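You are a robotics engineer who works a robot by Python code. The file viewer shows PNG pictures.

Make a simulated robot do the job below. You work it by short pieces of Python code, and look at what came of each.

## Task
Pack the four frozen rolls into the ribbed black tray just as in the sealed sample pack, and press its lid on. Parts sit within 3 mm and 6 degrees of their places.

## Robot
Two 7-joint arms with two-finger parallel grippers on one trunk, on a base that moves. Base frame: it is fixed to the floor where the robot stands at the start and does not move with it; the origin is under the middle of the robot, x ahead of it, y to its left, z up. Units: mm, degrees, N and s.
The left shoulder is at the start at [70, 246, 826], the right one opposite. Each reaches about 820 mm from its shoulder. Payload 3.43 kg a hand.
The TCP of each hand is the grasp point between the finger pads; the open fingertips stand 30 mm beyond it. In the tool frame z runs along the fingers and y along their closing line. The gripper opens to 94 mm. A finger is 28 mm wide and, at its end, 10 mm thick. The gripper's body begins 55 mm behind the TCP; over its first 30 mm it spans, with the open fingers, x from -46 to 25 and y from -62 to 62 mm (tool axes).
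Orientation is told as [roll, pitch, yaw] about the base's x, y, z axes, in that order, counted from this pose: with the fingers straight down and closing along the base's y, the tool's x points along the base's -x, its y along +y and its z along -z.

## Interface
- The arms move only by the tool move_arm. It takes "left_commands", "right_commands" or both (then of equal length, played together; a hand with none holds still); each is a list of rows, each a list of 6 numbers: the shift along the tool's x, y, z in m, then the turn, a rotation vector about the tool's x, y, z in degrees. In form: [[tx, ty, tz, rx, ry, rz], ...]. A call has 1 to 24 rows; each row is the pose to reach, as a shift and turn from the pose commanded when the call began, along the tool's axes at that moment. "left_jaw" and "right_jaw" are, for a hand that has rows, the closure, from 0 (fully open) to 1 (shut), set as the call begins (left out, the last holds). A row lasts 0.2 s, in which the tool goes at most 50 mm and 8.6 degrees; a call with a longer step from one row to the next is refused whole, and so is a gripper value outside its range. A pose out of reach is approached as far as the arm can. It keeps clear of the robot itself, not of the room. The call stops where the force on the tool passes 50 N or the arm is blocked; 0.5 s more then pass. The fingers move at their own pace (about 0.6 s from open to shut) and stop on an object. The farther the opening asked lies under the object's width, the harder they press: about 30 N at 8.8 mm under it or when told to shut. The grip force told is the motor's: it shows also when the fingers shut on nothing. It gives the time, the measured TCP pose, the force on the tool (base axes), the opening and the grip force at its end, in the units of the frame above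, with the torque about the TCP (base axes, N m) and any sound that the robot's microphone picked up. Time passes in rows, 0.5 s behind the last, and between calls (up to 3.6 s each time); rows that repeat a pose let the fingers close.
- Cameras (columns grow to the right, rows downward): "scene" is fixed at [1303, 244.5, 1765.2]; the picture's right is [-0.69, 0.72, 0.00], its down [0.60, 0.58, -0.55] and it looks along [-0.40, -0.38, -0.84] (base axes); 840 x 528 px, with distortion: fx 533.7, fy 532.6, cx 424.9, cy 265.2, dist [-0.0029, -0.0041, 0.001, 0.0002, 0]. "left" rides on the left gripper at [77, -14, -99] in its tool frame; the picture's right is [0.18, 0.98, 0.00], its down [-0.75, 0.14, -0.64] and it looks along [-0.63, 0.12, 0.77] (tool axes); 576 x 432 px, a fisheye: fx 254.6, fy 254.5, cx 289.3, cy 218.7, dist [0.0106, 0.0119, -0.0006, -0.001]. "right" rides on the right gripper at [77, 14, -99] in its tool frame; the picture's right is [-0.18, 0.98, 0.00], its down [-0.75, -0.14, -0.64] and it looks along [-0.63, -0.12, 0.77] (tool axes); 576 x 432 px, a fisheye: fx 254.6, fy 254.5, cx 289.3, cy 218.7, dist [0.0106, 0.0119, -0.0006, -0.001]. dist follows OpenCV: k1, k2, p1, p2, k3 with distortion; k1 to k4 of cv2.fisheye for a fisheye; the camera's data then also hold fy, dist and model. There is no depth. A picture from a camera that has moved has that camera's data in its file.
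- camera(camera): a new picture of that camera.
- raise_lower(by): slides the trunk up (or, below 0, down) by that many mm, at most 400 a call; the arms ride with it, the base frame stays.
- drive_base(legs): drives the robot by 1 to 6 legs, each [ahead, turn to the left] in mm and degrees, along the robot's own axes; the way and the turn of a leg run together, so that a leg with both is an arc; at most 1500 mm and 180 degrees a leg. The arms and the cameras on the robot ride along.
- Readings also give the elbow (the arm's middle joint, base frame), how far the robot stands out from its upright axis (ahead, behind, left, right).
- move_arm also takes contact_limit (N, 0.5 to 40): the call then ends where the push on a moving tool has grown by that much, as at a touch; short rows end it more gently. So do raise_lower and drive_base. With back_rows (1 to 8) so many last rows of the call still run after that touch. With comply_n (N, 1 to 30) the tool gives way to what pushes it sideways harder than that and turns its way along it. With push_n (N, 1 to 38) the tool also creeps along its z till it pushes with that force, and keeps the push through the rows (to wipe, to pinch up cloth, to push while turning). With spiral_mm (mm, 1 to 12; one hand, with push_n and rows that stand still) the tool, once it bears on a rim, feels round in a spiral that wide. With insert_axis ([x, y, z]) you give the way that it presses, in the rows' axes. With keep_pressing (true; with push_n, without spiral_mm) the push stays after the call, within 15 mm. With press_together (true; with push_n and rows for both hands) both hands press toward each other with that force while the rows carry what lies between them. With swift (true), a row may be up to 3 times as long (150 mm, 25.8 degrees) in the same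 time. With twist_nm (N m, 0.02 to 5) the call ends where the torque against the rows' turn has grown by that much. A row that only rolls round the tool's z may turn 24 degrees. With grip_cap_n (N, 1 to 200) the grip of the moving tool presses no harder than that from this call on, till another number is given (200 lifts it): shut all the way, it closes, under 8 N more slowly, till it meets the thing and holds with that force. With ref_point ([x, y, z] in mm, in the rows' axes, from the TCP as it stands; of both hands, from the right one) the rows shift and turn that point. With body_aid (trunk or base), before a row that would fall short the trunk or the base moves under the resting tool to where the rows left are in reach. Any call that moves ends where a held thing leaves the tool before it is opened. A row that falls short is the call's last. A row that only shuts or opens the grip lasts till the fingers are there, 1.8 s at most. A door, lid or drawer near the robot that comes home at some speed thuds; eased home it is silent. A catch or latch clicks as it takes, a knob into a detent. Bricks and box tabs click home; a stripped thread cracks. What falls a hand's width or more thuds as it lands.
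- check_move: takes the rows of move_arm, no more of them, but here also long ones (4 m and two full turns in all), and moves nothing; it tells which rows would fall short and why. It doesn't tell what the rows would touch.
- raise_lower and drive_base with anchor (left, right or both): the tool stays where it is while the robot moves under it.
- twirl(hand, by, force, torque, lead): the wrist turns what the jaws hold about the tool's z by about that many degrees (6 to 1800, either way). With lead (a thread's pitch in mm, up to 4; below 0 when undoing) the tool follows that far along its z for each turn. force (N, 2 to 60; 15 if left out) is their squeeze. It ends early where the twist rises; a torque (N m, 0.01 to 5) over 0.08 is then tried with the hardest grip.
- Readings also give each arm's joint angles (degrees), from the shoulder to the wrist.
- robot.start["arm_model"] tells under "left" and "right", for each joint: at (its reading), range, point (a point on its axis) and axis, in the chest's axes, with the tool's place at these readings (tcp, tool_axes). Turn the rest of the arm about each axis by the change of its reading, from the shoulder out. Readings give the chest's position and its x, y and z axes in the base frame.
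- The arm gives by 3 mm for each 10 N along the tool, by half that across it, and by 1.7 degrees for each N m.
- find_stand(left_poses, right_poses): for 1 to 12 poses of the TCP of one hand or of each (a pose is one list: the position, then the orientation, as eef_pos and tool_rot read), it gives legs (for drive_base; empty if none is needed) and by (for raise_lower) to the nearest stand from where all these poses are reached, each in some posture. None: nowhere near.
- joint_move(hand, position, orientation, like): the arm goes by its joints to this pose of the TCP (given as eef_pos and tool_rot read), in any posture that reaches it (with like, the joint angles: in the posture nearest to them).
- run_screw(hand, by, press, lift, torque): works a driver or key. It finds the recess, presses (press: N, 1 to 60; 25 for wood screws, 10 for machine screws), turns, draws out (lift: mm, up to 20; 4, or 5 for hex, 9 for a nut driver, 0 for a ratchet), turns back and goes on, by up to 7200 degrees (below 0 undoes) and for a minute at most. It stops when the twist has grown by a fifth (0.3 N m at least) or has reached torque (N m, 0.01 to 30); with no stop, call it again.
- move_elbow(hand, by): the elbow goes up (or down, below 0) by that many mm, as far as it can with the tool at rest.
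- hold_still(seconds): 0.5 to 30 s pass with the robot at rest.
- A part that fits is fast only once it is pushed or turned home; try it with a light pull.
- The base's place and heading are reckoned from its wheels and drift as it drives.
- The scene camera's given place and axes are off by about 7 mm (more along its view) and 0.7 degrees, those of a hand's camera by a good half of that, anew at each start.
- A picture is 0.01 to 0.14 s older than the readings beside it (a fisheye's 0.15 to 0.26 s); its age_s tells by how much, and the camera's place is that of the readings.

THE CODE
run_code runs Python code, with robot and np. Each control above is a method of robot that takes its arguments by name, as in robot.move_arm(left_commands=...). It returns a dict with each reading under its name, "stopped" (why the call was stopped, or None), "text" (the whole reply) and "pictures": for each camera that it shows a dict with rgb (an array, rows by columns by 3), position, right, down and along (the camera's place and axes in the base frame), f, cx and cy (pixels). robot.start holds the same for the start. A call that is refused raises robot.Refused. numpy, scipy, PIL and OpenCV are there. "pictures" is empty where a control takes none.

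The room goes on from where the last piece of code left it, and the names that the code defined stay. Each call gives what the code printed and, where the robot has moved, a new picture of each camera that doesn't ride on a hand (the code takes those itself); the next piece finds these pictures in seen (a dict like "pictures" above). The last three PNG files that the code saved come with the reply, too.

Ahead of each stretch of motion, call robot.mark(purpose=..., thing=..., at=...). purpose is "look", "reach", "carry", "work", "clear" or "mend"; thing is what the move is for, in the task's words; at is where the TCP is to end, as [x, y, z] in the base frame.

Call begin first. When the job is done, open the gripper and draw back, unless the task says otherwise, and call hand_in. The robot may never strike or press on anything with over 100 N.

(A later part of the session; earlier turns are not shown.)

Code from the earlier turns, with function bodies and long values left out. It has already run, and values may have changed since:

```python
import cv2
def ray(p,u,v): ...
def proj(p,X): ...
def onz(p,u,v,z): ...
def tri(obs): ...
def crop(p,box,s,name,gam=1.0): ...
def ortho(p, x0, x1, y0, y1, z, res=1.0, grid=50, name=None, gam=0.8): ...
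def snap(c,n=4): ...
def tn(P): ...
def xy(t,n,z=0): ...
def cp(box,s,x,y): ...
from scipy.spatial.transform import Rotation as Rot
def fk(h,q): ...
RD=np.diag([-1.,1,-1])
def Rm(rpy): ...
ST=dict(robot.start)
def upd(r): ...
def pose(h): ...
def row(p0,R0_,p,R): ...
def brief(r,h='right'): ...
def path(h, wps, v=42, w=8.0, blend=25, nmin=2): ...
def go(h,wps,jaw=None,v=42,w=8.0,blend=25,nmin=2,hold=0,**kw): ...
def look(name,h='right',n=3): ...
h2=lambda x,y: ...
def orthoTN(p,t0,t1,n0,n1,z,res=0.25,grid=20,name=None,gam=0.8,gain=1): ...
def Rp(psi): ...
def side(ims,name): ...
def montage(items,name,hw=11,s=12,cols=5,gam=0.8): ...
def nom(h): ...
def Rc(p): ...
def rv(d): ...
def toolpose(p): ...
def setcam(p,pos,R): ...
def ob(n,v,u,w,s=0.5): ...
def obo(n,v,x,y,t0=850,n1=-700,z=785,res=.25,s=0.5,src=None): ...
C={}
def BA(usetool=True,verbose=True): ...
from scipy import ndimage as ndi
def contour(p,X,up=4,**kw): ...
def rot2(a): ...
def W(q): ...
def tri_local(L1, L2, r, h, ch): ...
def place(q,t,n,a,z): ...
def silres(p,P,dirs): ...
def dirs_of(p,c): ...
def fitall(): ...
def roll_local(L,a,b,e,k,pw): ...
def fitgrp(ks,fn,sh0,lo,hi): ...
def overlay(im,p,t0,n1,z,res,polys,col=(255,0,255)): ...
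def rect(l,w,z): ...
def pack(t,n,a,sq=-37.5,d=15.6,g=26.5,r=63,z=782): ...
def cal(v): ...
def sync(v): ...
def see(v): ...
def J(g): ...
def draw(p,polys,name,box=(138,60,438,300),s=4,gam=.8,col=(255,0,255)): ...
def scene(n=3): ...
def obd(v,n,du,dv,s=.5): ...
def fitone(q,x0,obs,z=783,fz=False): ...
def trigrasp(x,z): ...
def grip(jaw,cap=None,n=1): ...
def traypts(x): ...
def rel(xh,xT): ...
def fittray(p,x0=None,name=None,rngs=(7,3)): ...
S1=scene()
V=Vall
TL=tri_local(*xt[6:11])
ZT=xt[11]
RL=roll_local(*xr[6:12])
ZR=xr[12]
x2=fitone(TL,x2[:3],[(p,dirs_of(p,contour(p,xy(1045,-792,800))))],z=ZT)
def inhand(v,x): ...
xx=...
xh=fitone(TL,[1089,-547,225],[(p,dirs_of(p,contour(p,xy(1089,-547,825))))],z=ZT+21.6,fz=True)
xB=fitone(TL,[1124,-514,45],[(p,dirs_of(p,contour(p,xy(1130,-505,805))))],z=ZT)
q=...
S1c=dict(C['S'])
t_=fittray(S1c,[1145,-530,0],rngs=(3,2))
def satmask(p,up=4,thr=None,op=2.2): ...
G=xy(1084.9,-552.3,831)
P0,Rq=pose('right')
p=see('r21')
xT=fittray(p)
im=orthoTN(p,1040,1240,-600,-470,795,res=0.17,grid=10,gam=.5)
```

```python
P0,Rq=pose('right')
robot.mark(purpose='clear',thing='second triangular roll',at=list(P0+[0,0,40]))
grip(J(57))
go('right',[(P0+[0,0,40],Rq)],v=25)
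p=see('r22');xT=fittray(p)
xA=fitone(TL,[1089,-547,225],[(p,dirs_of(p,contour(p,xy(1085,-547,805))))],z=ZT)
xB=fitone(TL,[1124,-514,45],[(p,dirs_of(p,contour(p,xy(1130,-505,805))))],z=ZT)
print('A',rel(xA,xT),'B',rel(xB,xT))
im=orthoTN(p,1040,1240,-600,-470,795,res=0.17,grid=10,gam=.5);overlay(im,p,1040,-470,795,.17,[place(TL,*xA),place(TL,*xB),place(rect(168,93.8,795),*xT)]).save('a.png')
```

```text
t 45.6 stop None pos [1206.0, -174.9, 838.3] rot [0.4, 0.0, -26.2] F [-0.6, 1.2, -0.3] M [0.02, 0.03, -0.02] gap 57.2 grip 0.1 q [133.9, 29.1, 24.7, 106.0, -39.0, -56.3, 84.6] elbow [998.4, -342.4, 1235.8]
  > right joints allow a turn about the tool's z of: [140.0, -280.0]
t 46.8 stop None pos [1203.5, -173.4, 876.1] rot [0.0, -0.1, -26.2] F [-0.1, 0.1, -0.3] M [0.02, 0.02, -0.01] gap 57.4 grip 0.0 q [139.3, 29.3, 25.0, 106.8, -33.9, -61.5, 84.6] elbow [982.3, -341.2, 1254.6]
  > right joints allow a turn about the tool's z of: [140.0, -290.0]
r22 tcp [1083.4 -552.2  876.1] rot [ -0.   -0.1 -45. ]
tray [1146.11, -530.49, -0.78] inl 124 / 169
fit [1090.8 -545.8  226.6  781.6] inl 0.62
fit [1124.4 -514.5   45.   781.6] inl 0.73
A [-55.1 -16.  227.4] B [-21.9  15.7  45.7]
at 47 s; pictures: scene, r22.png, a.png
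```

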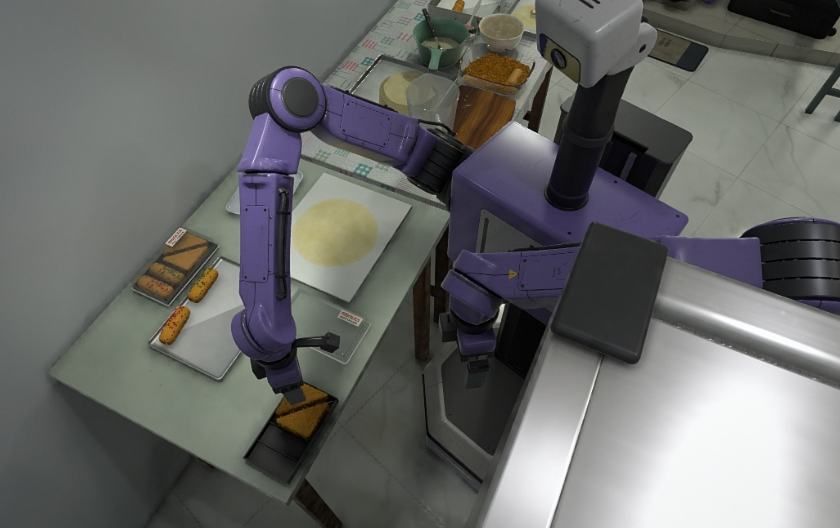

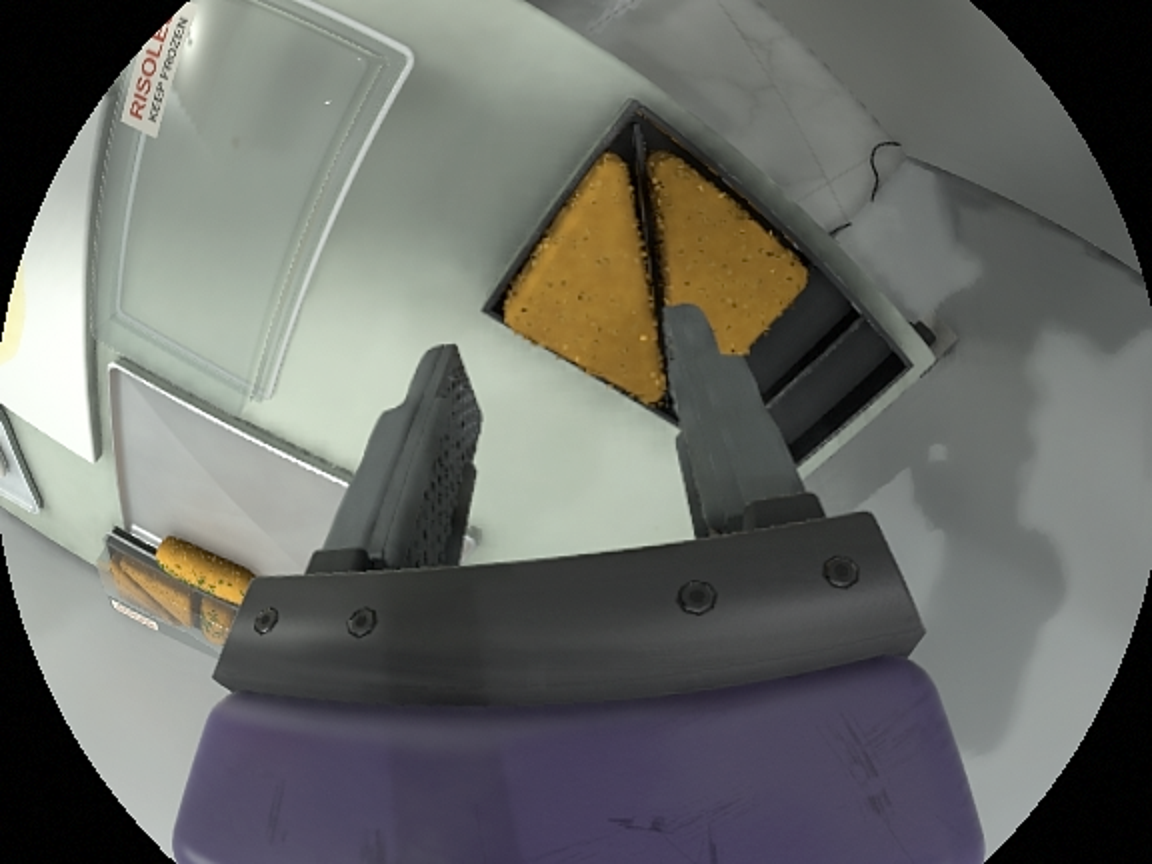

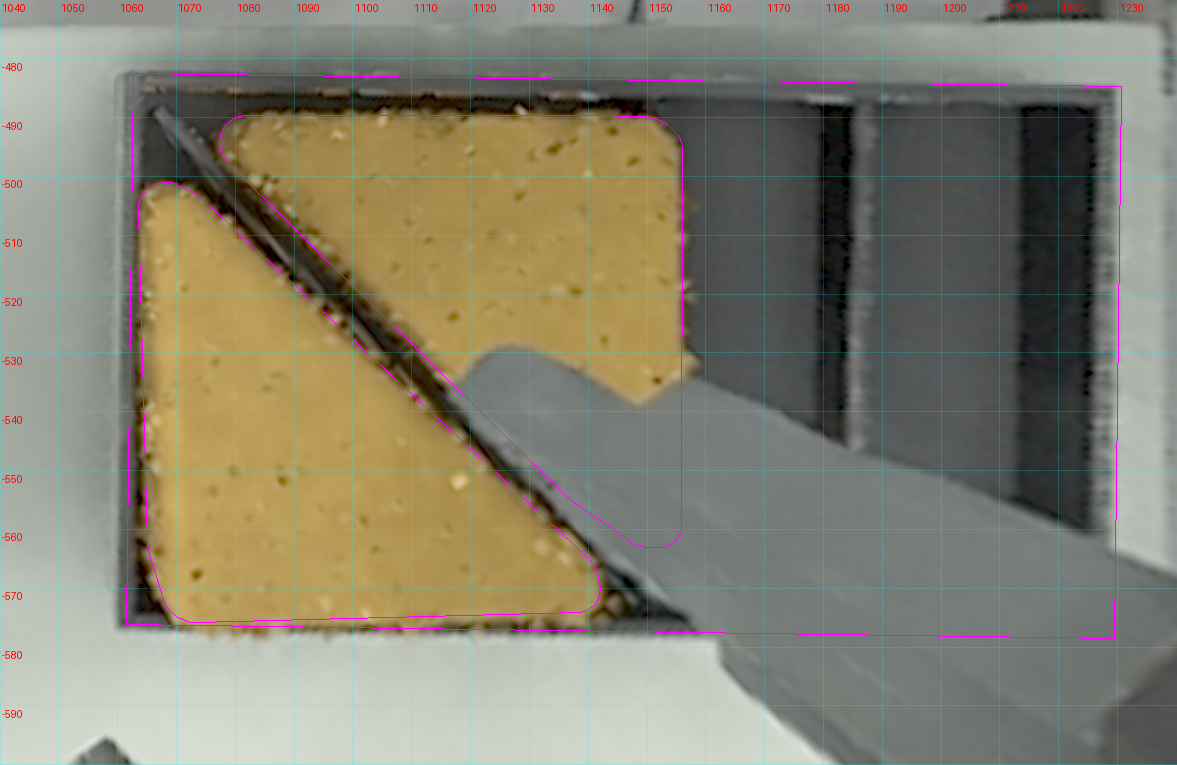

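```python
TRAY=[1145.7,-530.5,-0.7,0]
G=xy(967.6,-872.4,829.5)
robot.mark(purpose='reach',thing='green-flecked roll',at=list(G))
go('right',[(G+xy(8,22,42),Rp(85)),(G+[0,0,24],Rp(94.8))],jaw=J(91),v=42,w=8.3,blend=25)
p=see('r23')
xg=fitone(RL,[967.6,-872.4,4.8],[(p,dirs_of(p,contour(p,xy(967.6,-872.4,803))))],z=ZR)
draw(p,[place(RL,*xg)],'a.png')
```

```text
t 51.3 stop None pos [1198.8, -514.4, 852.2] rot [0.0, -0.1, 113.6] F [0.7, -0.4, 1.1] M [-0.01, -0.02, 0.01] gap 91.6 grip 0.0 q [137.1, 78.5, 29.8, 83.0, -52.0, -92.8, -83.9] elbow [867.2, -496.8, 1109.1]
  > right joints allow a turn about the tool's z of: [320.0, -90.0]
r23 tcp [ 968.2 -873.3  852.9] rot [-0.  -0.1 94.8]
fit [ 967.6 -872.8    4.8  782.1] inl 0.52
at 51 s; pictures: scene, r23.png, a.png
```

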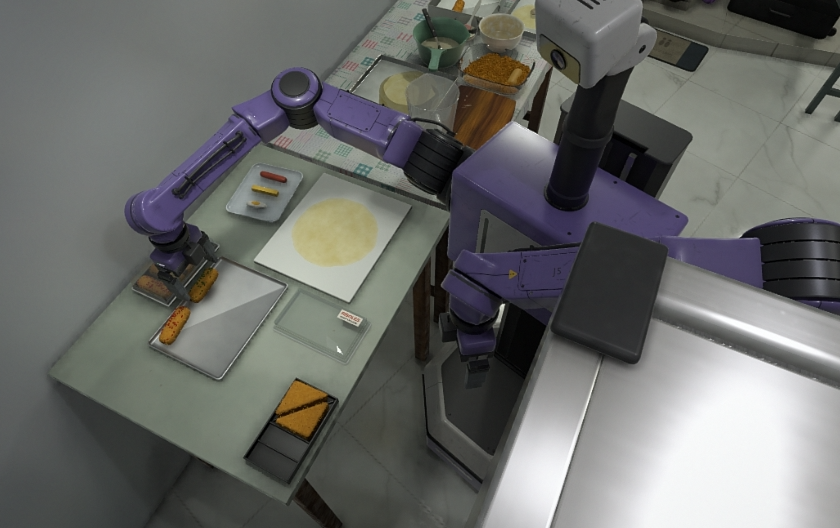

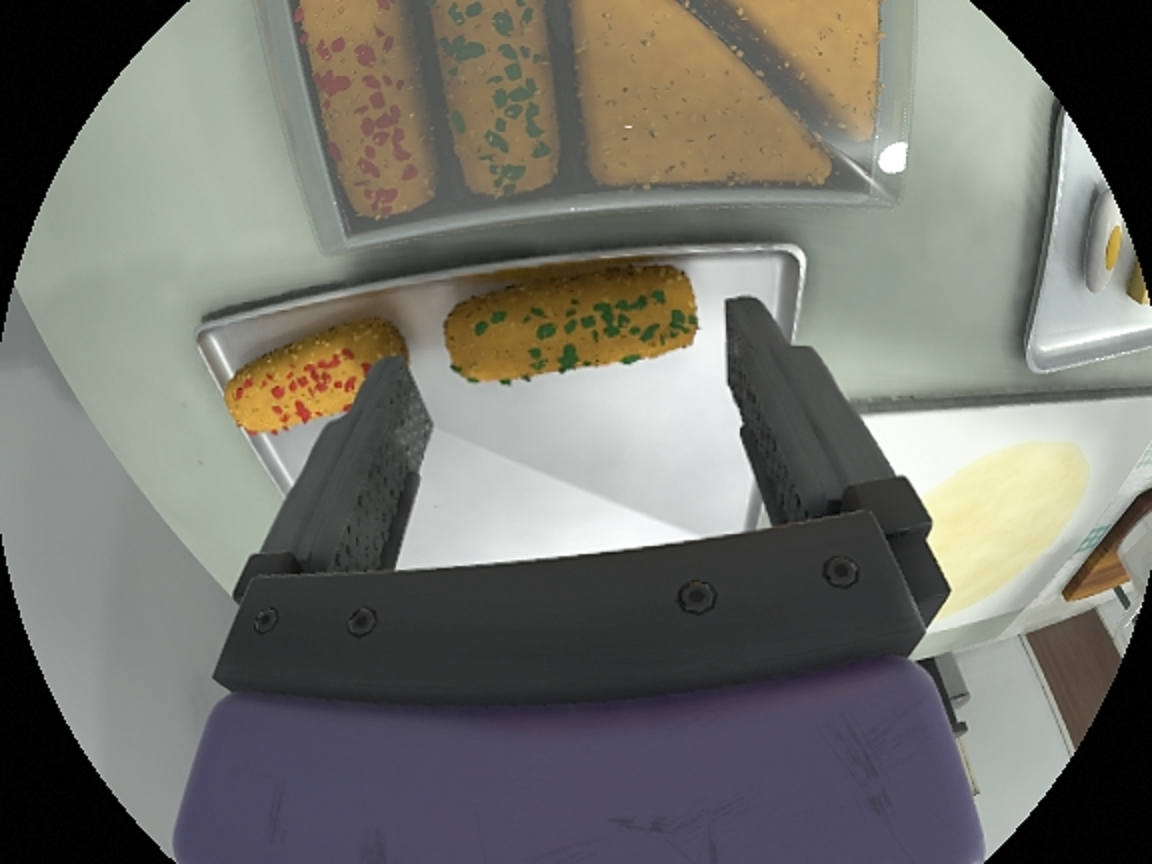

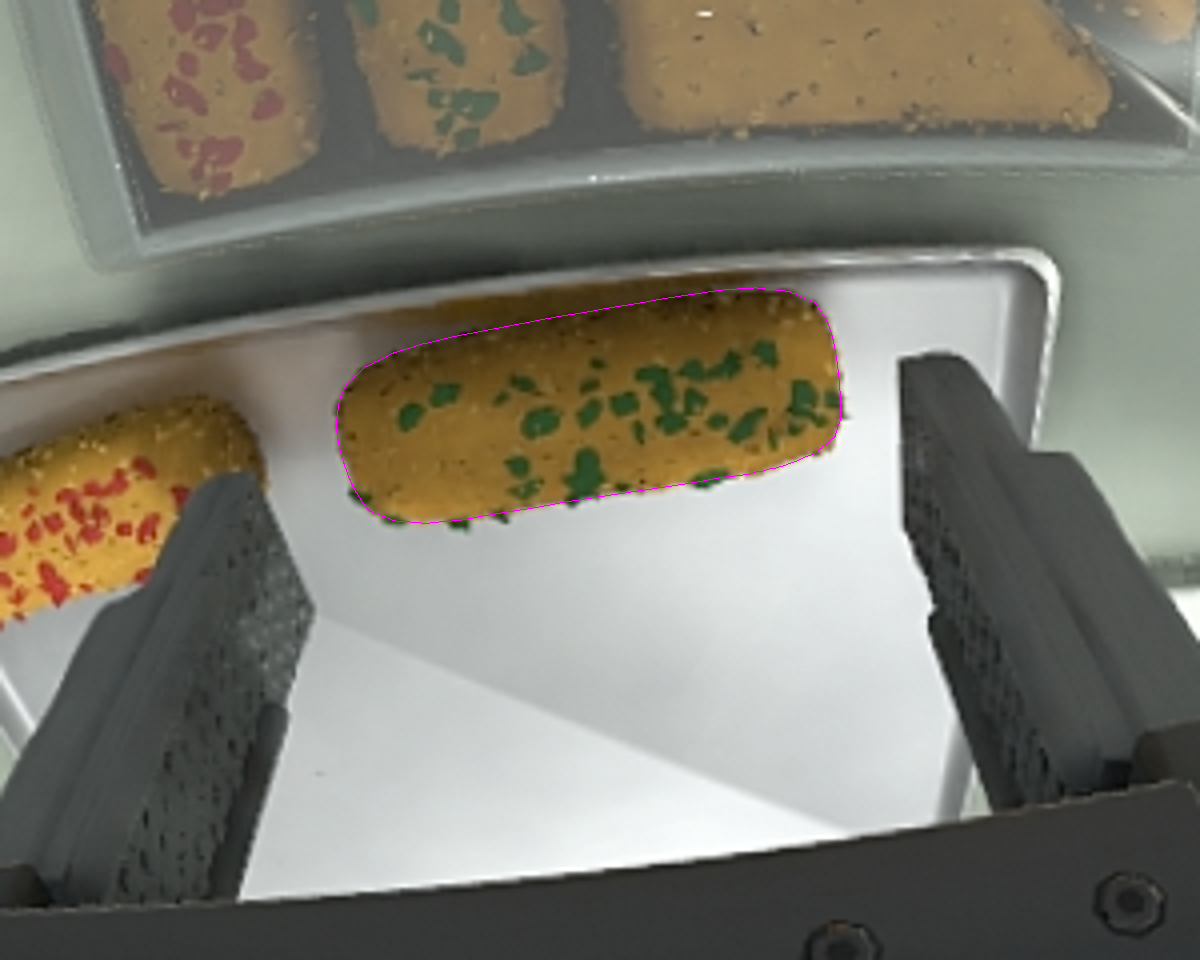

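```python
def pack(t,n,a,sq=-37.0,d=17.2,g=27.8,r=64.4):
    f=lambda x,y:np.array([t,n])+rot2(a)@[x,y]
    return [place(TL,*f(sq+d,d),a+45,ZT),place(TL,*f(sq-d,-d),a+225,ZT),place(RL,*f(g,0),a+90,ZR),place(RL,*f(r,0),a+90,ZR)]
im=orthoTN(p,850,1060,-1000,-890,800,res=0.15,grid=10,gam=1.2,gain=1.3);im.save('b.png')
overlay(im,p,850,-890,800,.15,pack(951.5,-960.5,0));overlay(im,p,850,-890,800,.15,[place(rect(168,93.8,795),951.5,-960.5,0,0),place(rect(162,88,795),951.5,-960.5,0,0)],(0,255,0));im.save('a.png')
print(tn(p['position']))
```

```text
[ 957.7 -949.6  945.9]
at 51 s; pictures: b.png, a.png
```

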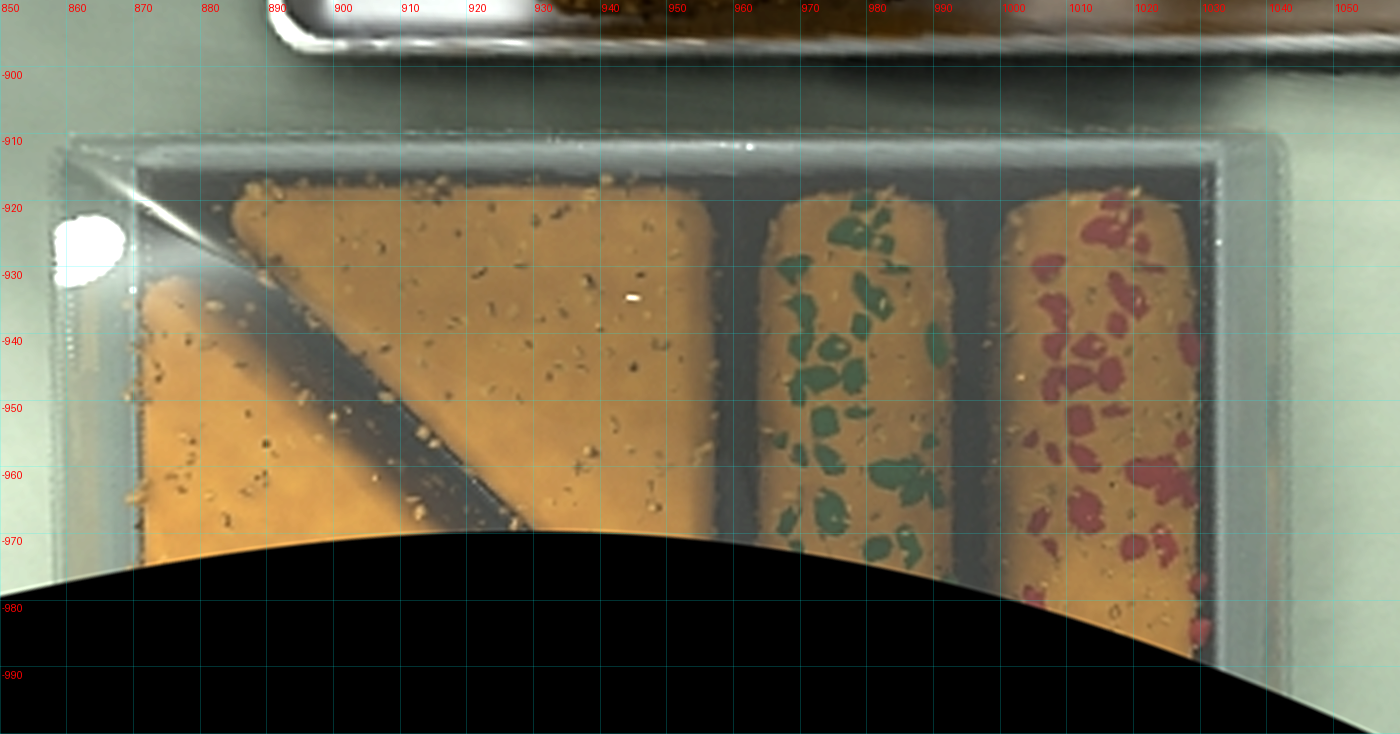

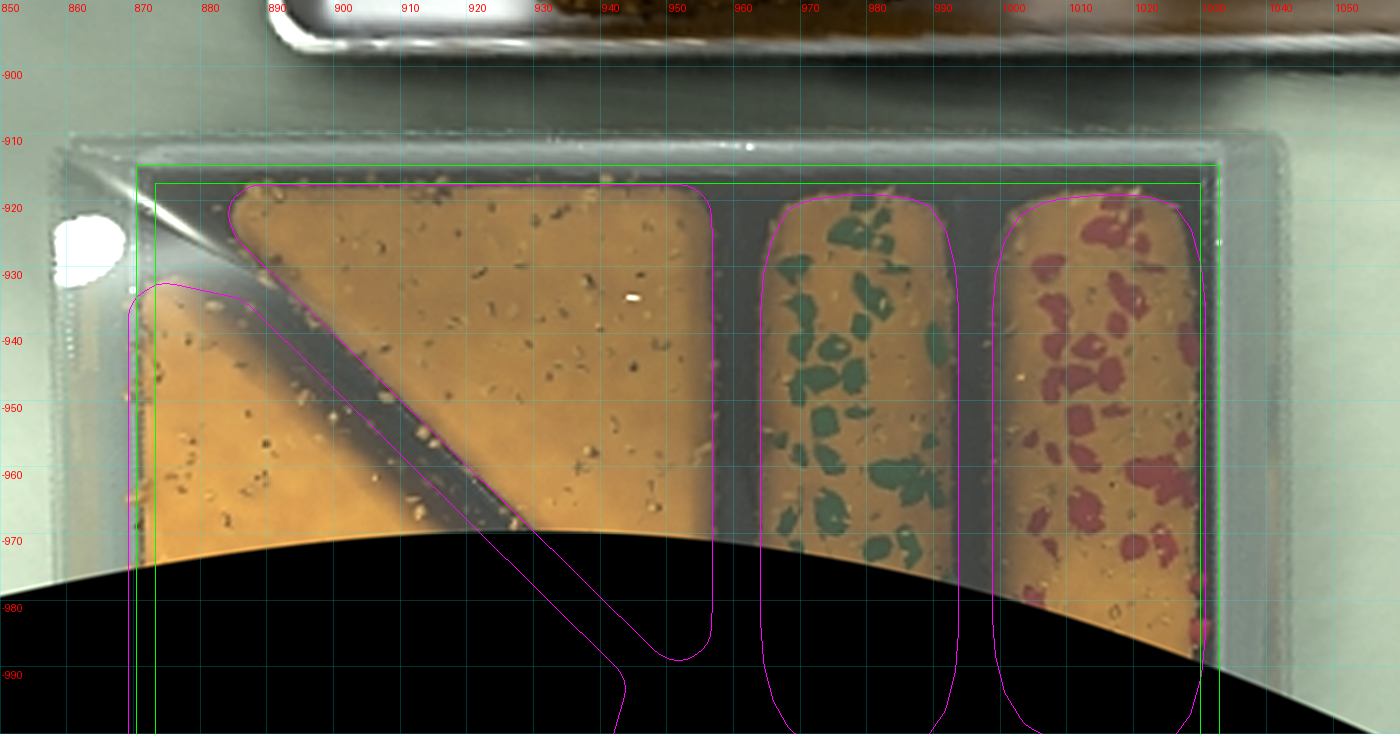

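```python
NOM=dict(A=(-53.3,-16.8,225),B=(-19.6,16.8,45),g=(27.5,0,90),r=(64.1,0,90))
G=xy(xg[0],xg[1],829.5)
r=go('right',[(G,Rp(xg[2]+90))],v=10,contact_limit=6)
p=see('r24')
xg2=fitone(RL,xg[:3],[(p,dirs_of(p,contour(p,xy(xg[0],xg[1],803))))],z=ZR);inhand('r24',xg2)
if r['stopped'] is None and np.linalg.norm(xg2[:2]-tn(p['tcp'])[:2])<3:
    r=grip(1,12);p=see('r25')
draw(p,[place(RL,*xg2)],'a.png')
```

```text
t 52.7 stop None pos [1198.0, -512.8, 829.1] rot [0.0, -0.1, 113.6] F [-1.2, 0.5, 0.5] M [0.01, -0.04, 0.0] gap 91.6 grip 0.2 q [134.0, 77.8, 29.0, 82.8, -53.2, -87.8, -85.8] elbow [871.9, -498.6, 1105.5]
  > right joints allow a turn about the tool's z of: [320.0, -90.0]
r24 tcp [ 967.6 -872.4  829.7] rot [-0.  -0.  94.8]
fit [ 969.  -874.4    4.1  782.1] inl 0.35
r24 in tool [ 2.1 -1.2 47.6] -90.6
t 53.5 stop None pos [1198.1, -512.9, 828.7] rot [0.0, -0.1, 113.5] F [0.2, -0.5, -0.1] M [-0.03, 0.04, -0.02] gap 81.8 grip 7.4 q [133.8, 77.7, 29.0, 82.7, -53.1, -87.7, -86.0] elbow [871.9, -498.6, 1105.5]
  > right joints allow a turn about the tool's z of: [320.0, -90.0]
r25 tcp [ 967.7 -872.6  829.3] rot [-0.  -0.1 94.7]
at 53 s; pictures: scene, r24.png, r25.png, a.png
```

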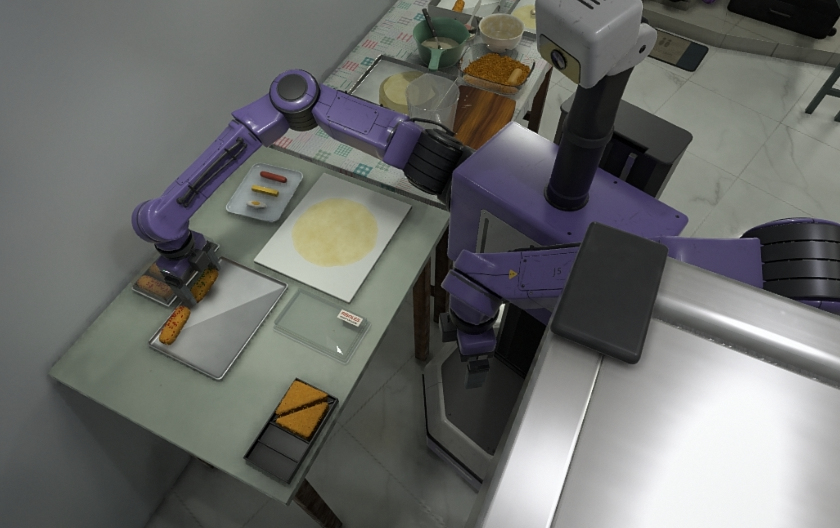

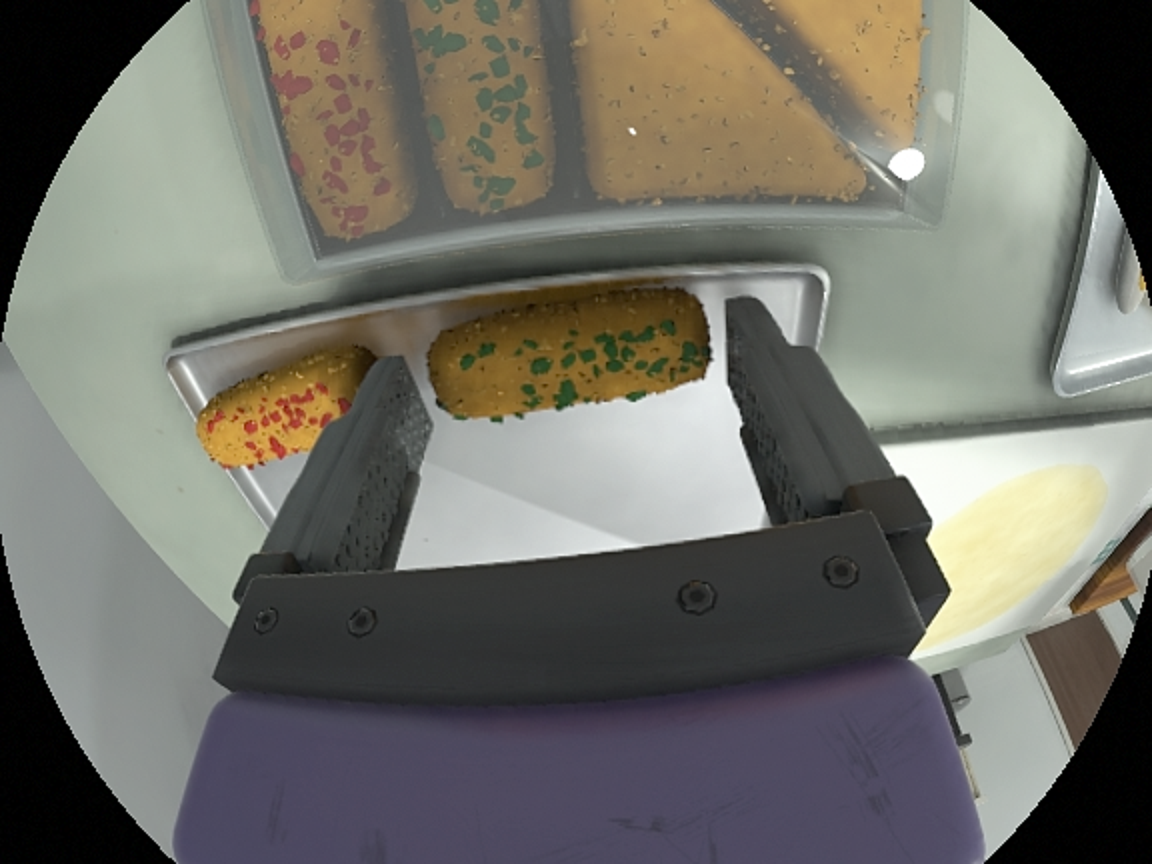

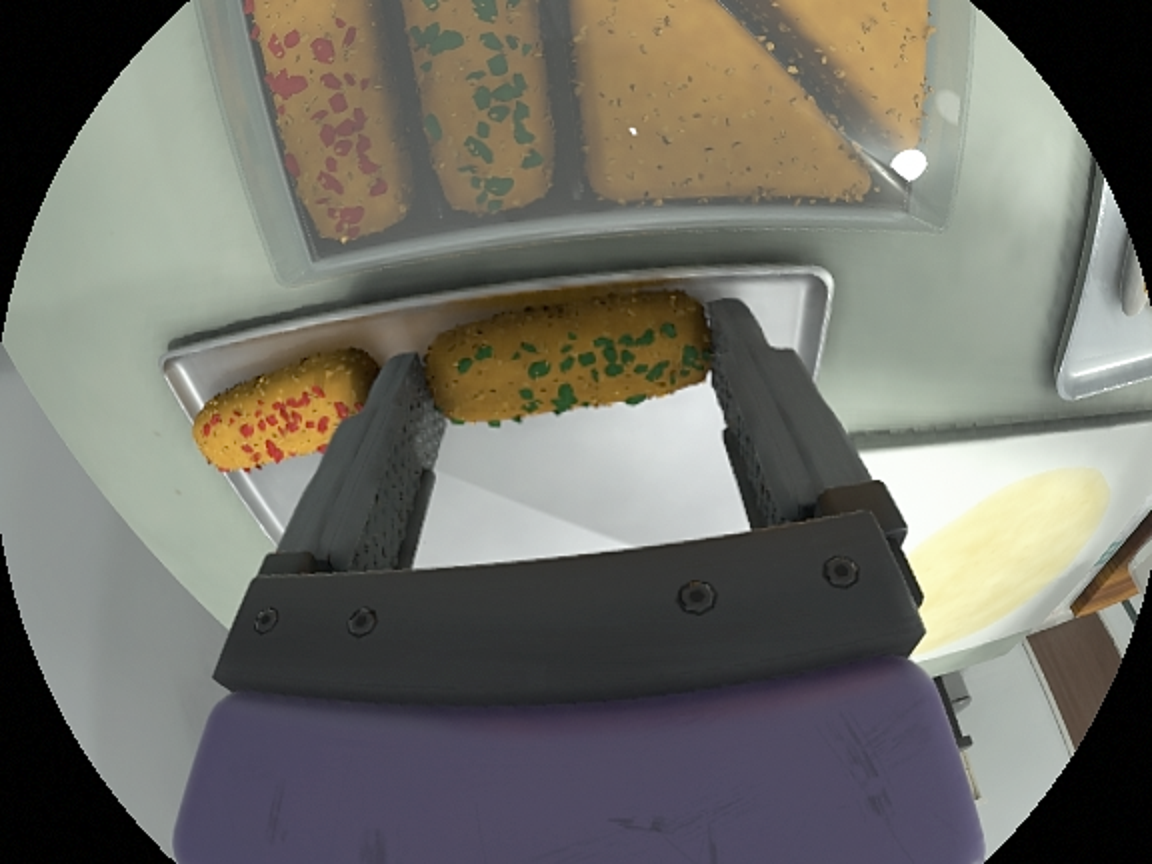

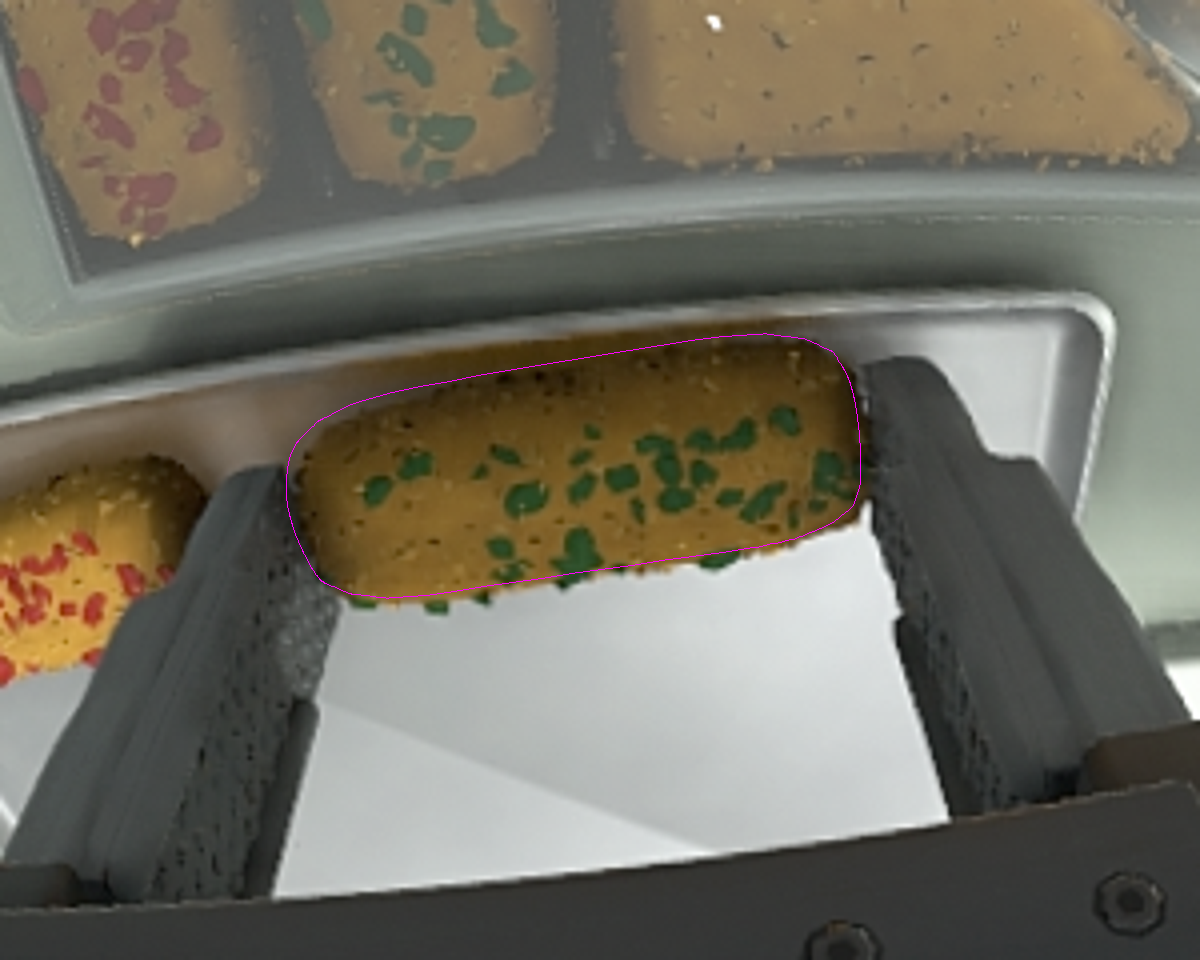

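```python
P0,Rq=pose('right');G=xy(1173.2,-530.8,829.5)
robot.mark(purpose='carry',thing='green-flecked roll',at=list(G))
r=go('right',[(P0+xy(0,3,38),Rp(93)),(G+xy(-4,-14,40),Rp(3)),(G+[0,0,21],Rp(-.7))],v=36,blend=18)
```

```text
t 57.0 stop None pos [1281.2, -123.0, 850.2] rot [-0.3, -0.1, 18.2] F [0.3, 0.9, -0.2] M [0.01, -0.02, 0.0] gap 81.8 grip 11.4 q [122.8, 18.8, 33.1, 83.6, -28.5, -66.7, 38.3] elbow [1036.7, -285.0, 1206.6]
  > right joints allow a turn about the tool's z of: [170.0, -230.0]
at 57 s; pictures: scene
```

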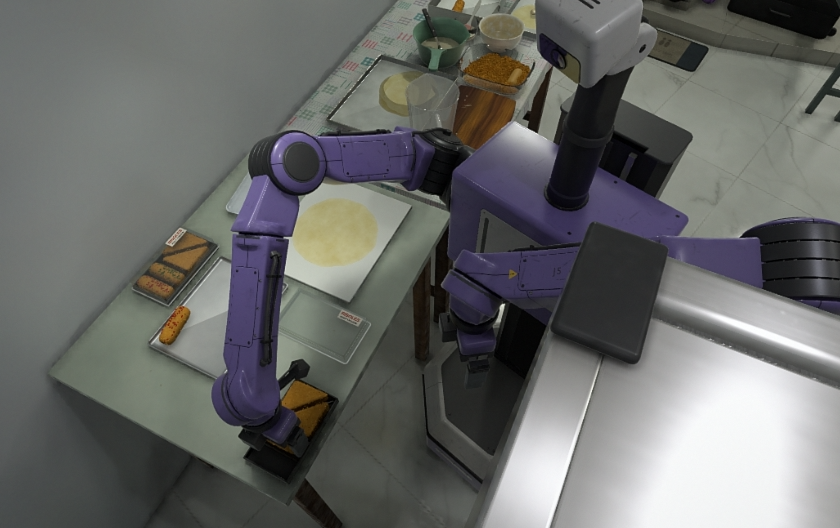

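```python
def see2(v):
    look(v);V[v]['wt']=0.25;cal(v);sync(v);print(v,'tcp',tn(C[v]['tcp']),'rot',np.array(ST['right_tool_rot'])-[0,0,18.8]);return C[v]
p=see2('r26');xT=fittray(p)
xg=fitone(RL,[1173,-531,89],[(p,dirs_of(p,contour(p,xy(1175,-531,828))))],z=ZR+p['tcp'][2]-829);inhand('r26',xg)
print('g',rel(xg,xT),tn(p['tcp'])[:2]-xT[:2])
im=orthoTN(p,1040,1250,-600,-470,795,res=0.17,grid=10,gam=.5);overlay(im,p,1040,-470,795,.17,pack(*xT[:3],sq=-36.45,d=16.8)[:2]+[place(RL,*xg),place(rect(168,93.8,795),*xT)]).save('a.png')
```

```text
r26 tcp [1171.9 -529.3  849.7] rot [-0.3 -0.1 -0.7]
tray [1145.02, -529.59, -1.14] inl 108 / 139
fit [1072.9 -509.8  103.7  802.8] inl 0.01
r26 in tool [99.2 18.6 46.7] 104.4
g [-72.5  18.4 104.9] [26.9  0.3]
at 57 s; pictures: r26.png, a.png
```

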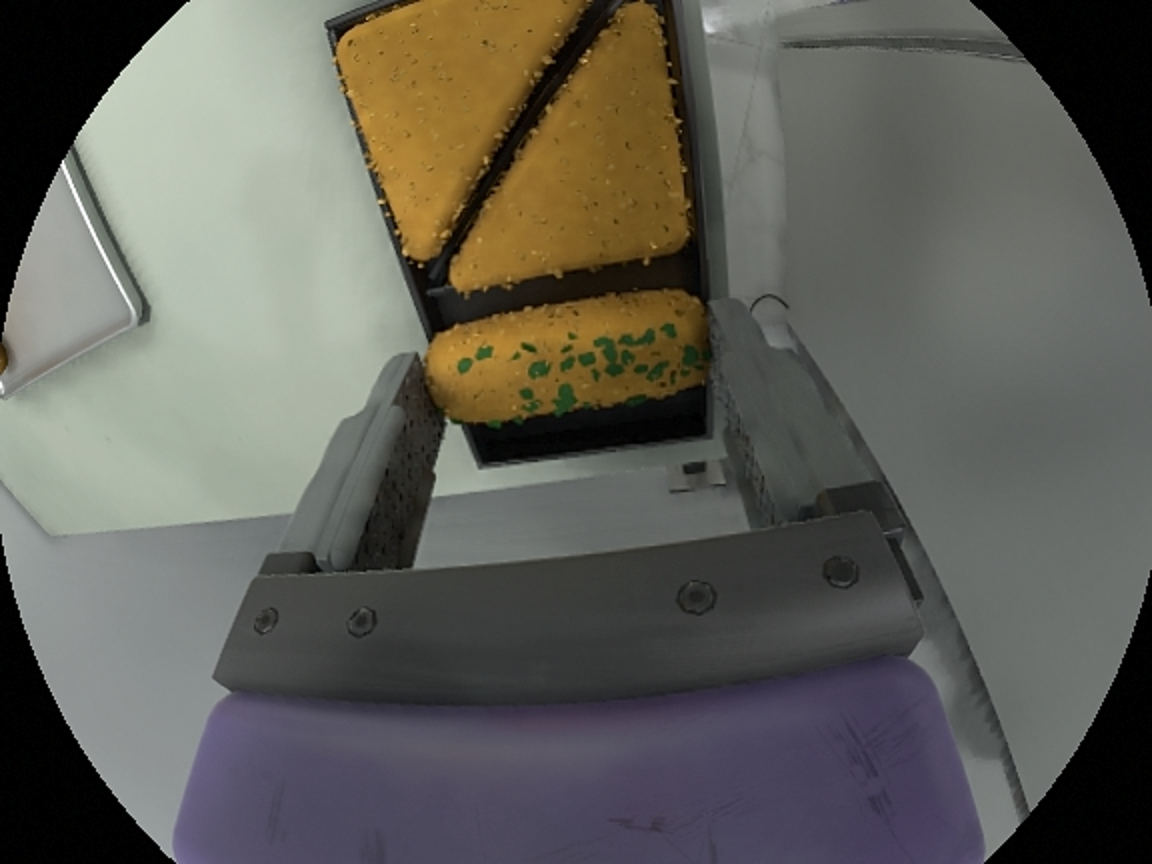

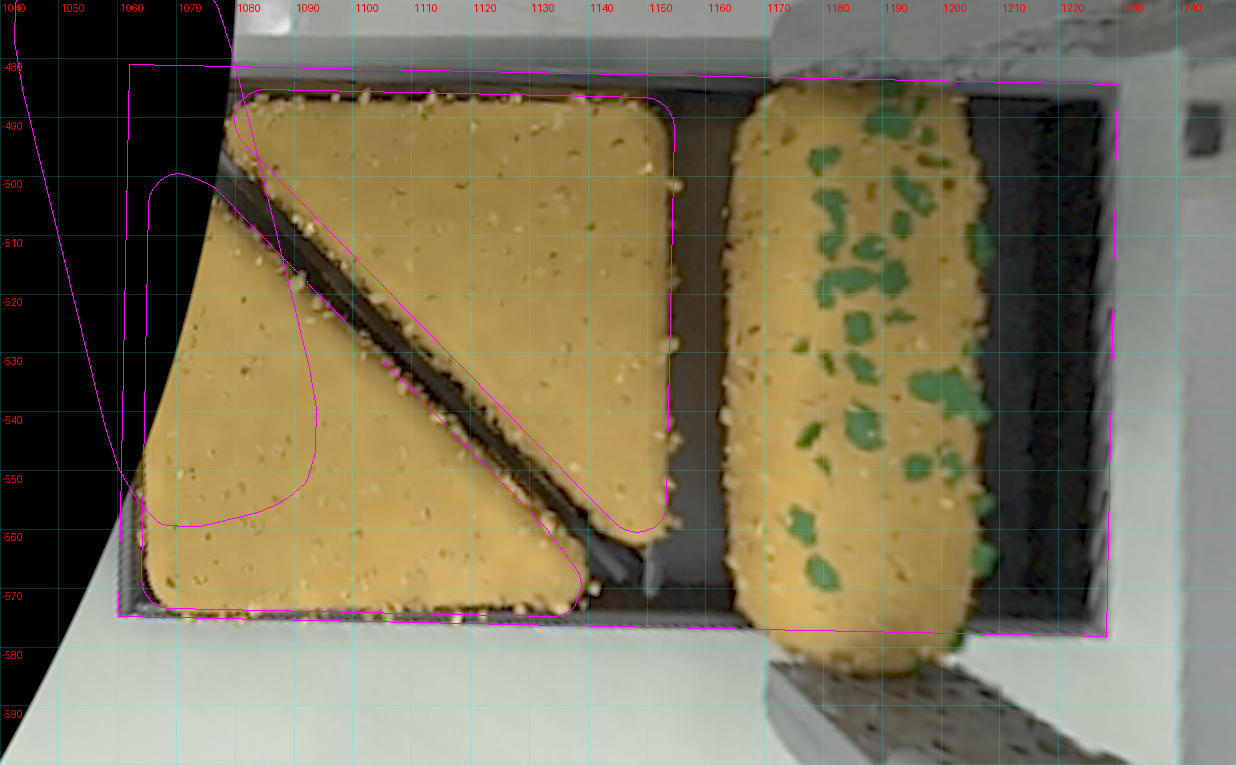

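```python
def satmask(p,up=4,thr=45,op=2.2):
    a=cv2.resize(p['rgb'],None,fx=up,fy=up,interpolation=cv2.INTER_CUBIC).astype(float)
    ch=a.max(2)-a.min(2);m=((ch/(a.max(2)+8)>.42)&(ch>thr)).astype(np.uint8)
    m=ndi.binary_fill_holes(m).astype(np.uint8);k=int(op*up)*2+1
    return cv2.morphologyEx(m,cv2.MORPH_OPEN,cv2.getStructuringElement(cv2.MORPH_ELLIPSE,(k,k)))
def fitpart(p,q,x0,z,fz=False,thr=45):
    c=contour(p,xy(x0[0],x0[1],z+22),thr=thr);c=c[(c[:,1]>2)]
    d=dirs_of(p,c);d=d[np.abs(silres(p,place(q,*x0[:3],z),d))<12]
    return fitone(q,x0[:3],[(p,d)],z=z,fz=fz)
def nomabs(k,xT): a=NOM[k];return np.r_[xT[:2]+rot2(xT[2])@a[:2],a[2]+xT[2]]
def check(p,xT,ks):
    o={}
    for k in ks:
        o[k]=fitpart(p,TL if k in'AB' else RL,nomabs(k,xT),ZT if k in'AB' else ZR);print('   ',k,'dev',rel(o[k],xT)-NOM[k])
    return [place(TL if k in'AB' else RL,*o[k]) for k in ks]
xg=fitpart(p,RL,[1172,-530,89],ZR+p['tcp'][2]-829);inhand('r26',xg);print('g',rel(xg,xT))
xg=fitpart(p,RL,[1172,-530,89],ZR+p['tcp'][2]-829,fz=True);inhand('r26',xg);print('g',rel(xg,xT))
PP=check(p,xT,'AB')
im=orthoTN(p,1040,1250,-600,-470,795,res=0.17,grid=10,gam=.5);overlay(im,p,1040,-470,795,.17,PP+[place(RL,*xg),place(rect(168,93.8,795),*xT)]).save('a.png')
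```

```text
fit [1171.2 -528.7   88.4  802.8] inl 0.55
r26 in tool [ 0.8  0.8 46.9] 89.1
g [26.1  1.4 89.6]
fit [1172.7 -530.3   89.2  799.6] inl 0.63
r26 in tool [-0.8 -0.7 50.2] 89.9
g [27.7 -0.1 90.4]
fit [1091.3 -545.6  226.7  781.6] inl 0.86
    A dev [-0.1 -0.3  2.9]
fit [1124.5 -514.    44.7  781.6] inl 0.79
    B dev [-1.2 -1.6  0.9]
at 57 s; pictures: a.png
```

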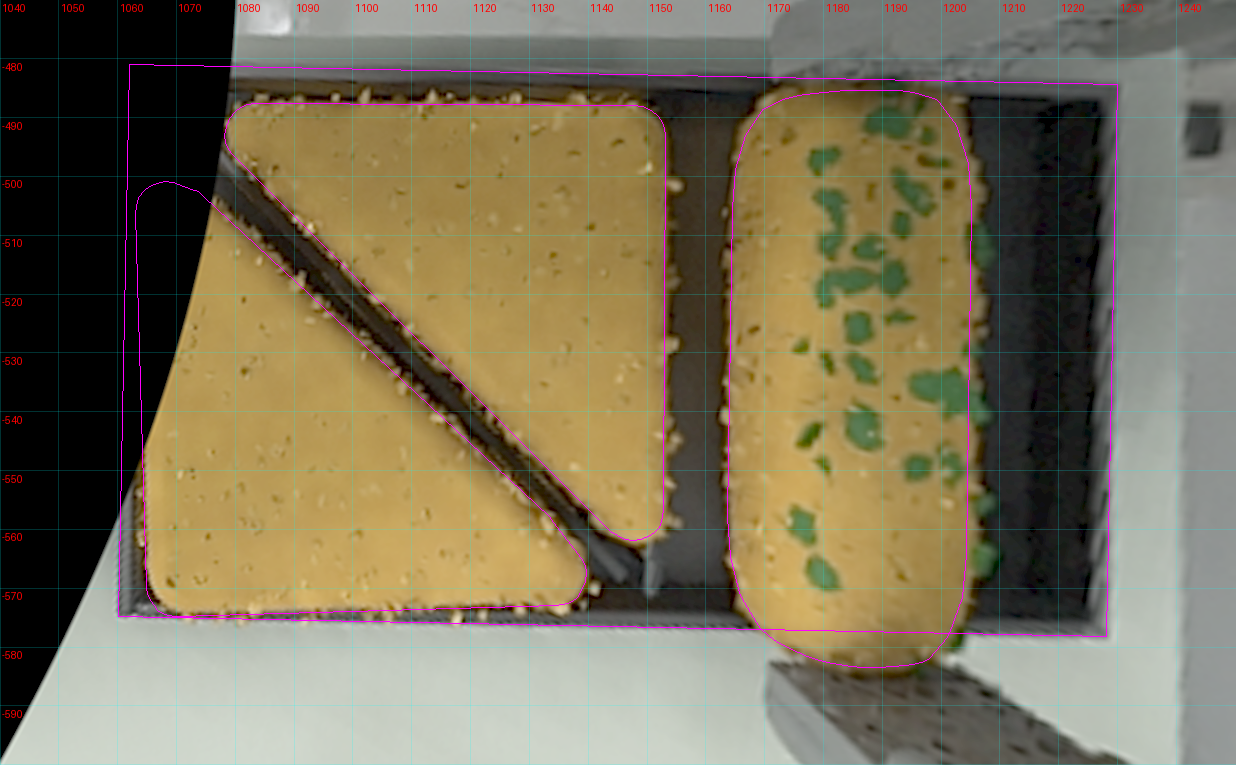

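```python
TRAY=list(xT);P0,Rq=pose('right');G=P0+xy(1.0,-.7,0);G[2]=829.3
r=go('right',[(G+[0,0,14],Rq),(G,Rq)],v=5,blend=2,contact_limit=4)
```

```text
t 58.7 stop None pos [1281.1, -124.6, 830.2] rot [-0.3, -0.1, 18.3] F [0.5, -0.4, -0.8] M [0.01, 0.0, -0.04] gap 81.8 grip 10.8 q [120.4, 18.1, 32.5, 82.6, -29.7, -64.3, 37.3] elbow [1042.6, -281.9, 1196.2]
  > right joints allow a turn about the tool's z of: [180.0, -230.0]
at 59 s; pictures: scene
```

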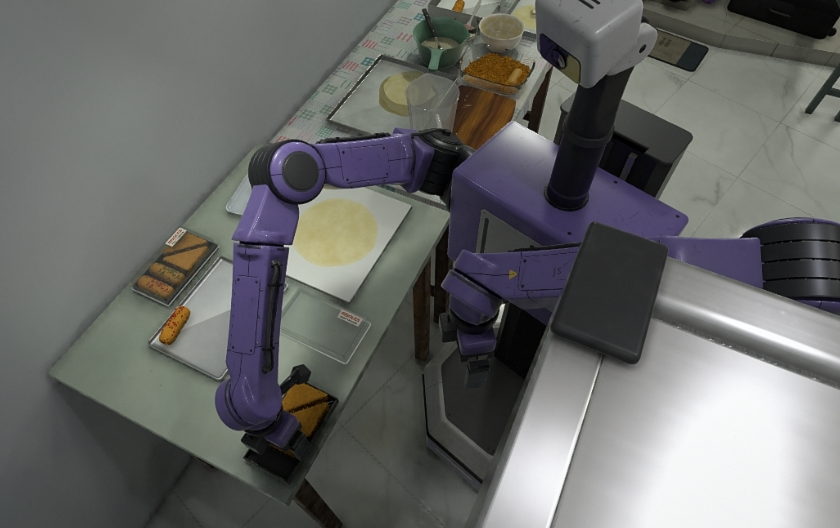

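```python
p=see2('r27');xT=fittray(p);print(tn(p['tcp'])[:2]-xT[:2])
PP=check(p,xT,'ABg')
im=orthoTN(p,1040,1250,-600,-470,795,res=0.17,grid=10,gam=.5);overlay(im,p,1040,-470,795,.17,PP+[place(rect(168,93.8,795),*xT)]).save('a.png')
```

```text
r27 tcp [1172.4 -531.7  829.5] rot [-0.3 -0.1 -0.6]
tray [1143.36, -530.62, -0.9] inl 103 / 141
[29. -1.]
fit [1089.8 -546.5  227.   781.6] inl 0.69
    A dev [-0.   0.1  2.9]
fit [1123.5 -515.6   45.4  781.6] inl 0.78
    B dev [-0.5 -2.1  1.3]
fit [1171.3 -530.7   90.1  782.1] inl 0.33
    g dev [0.5 0.4 1. ]
at 59 s; pictures: r27.png, a.png
```

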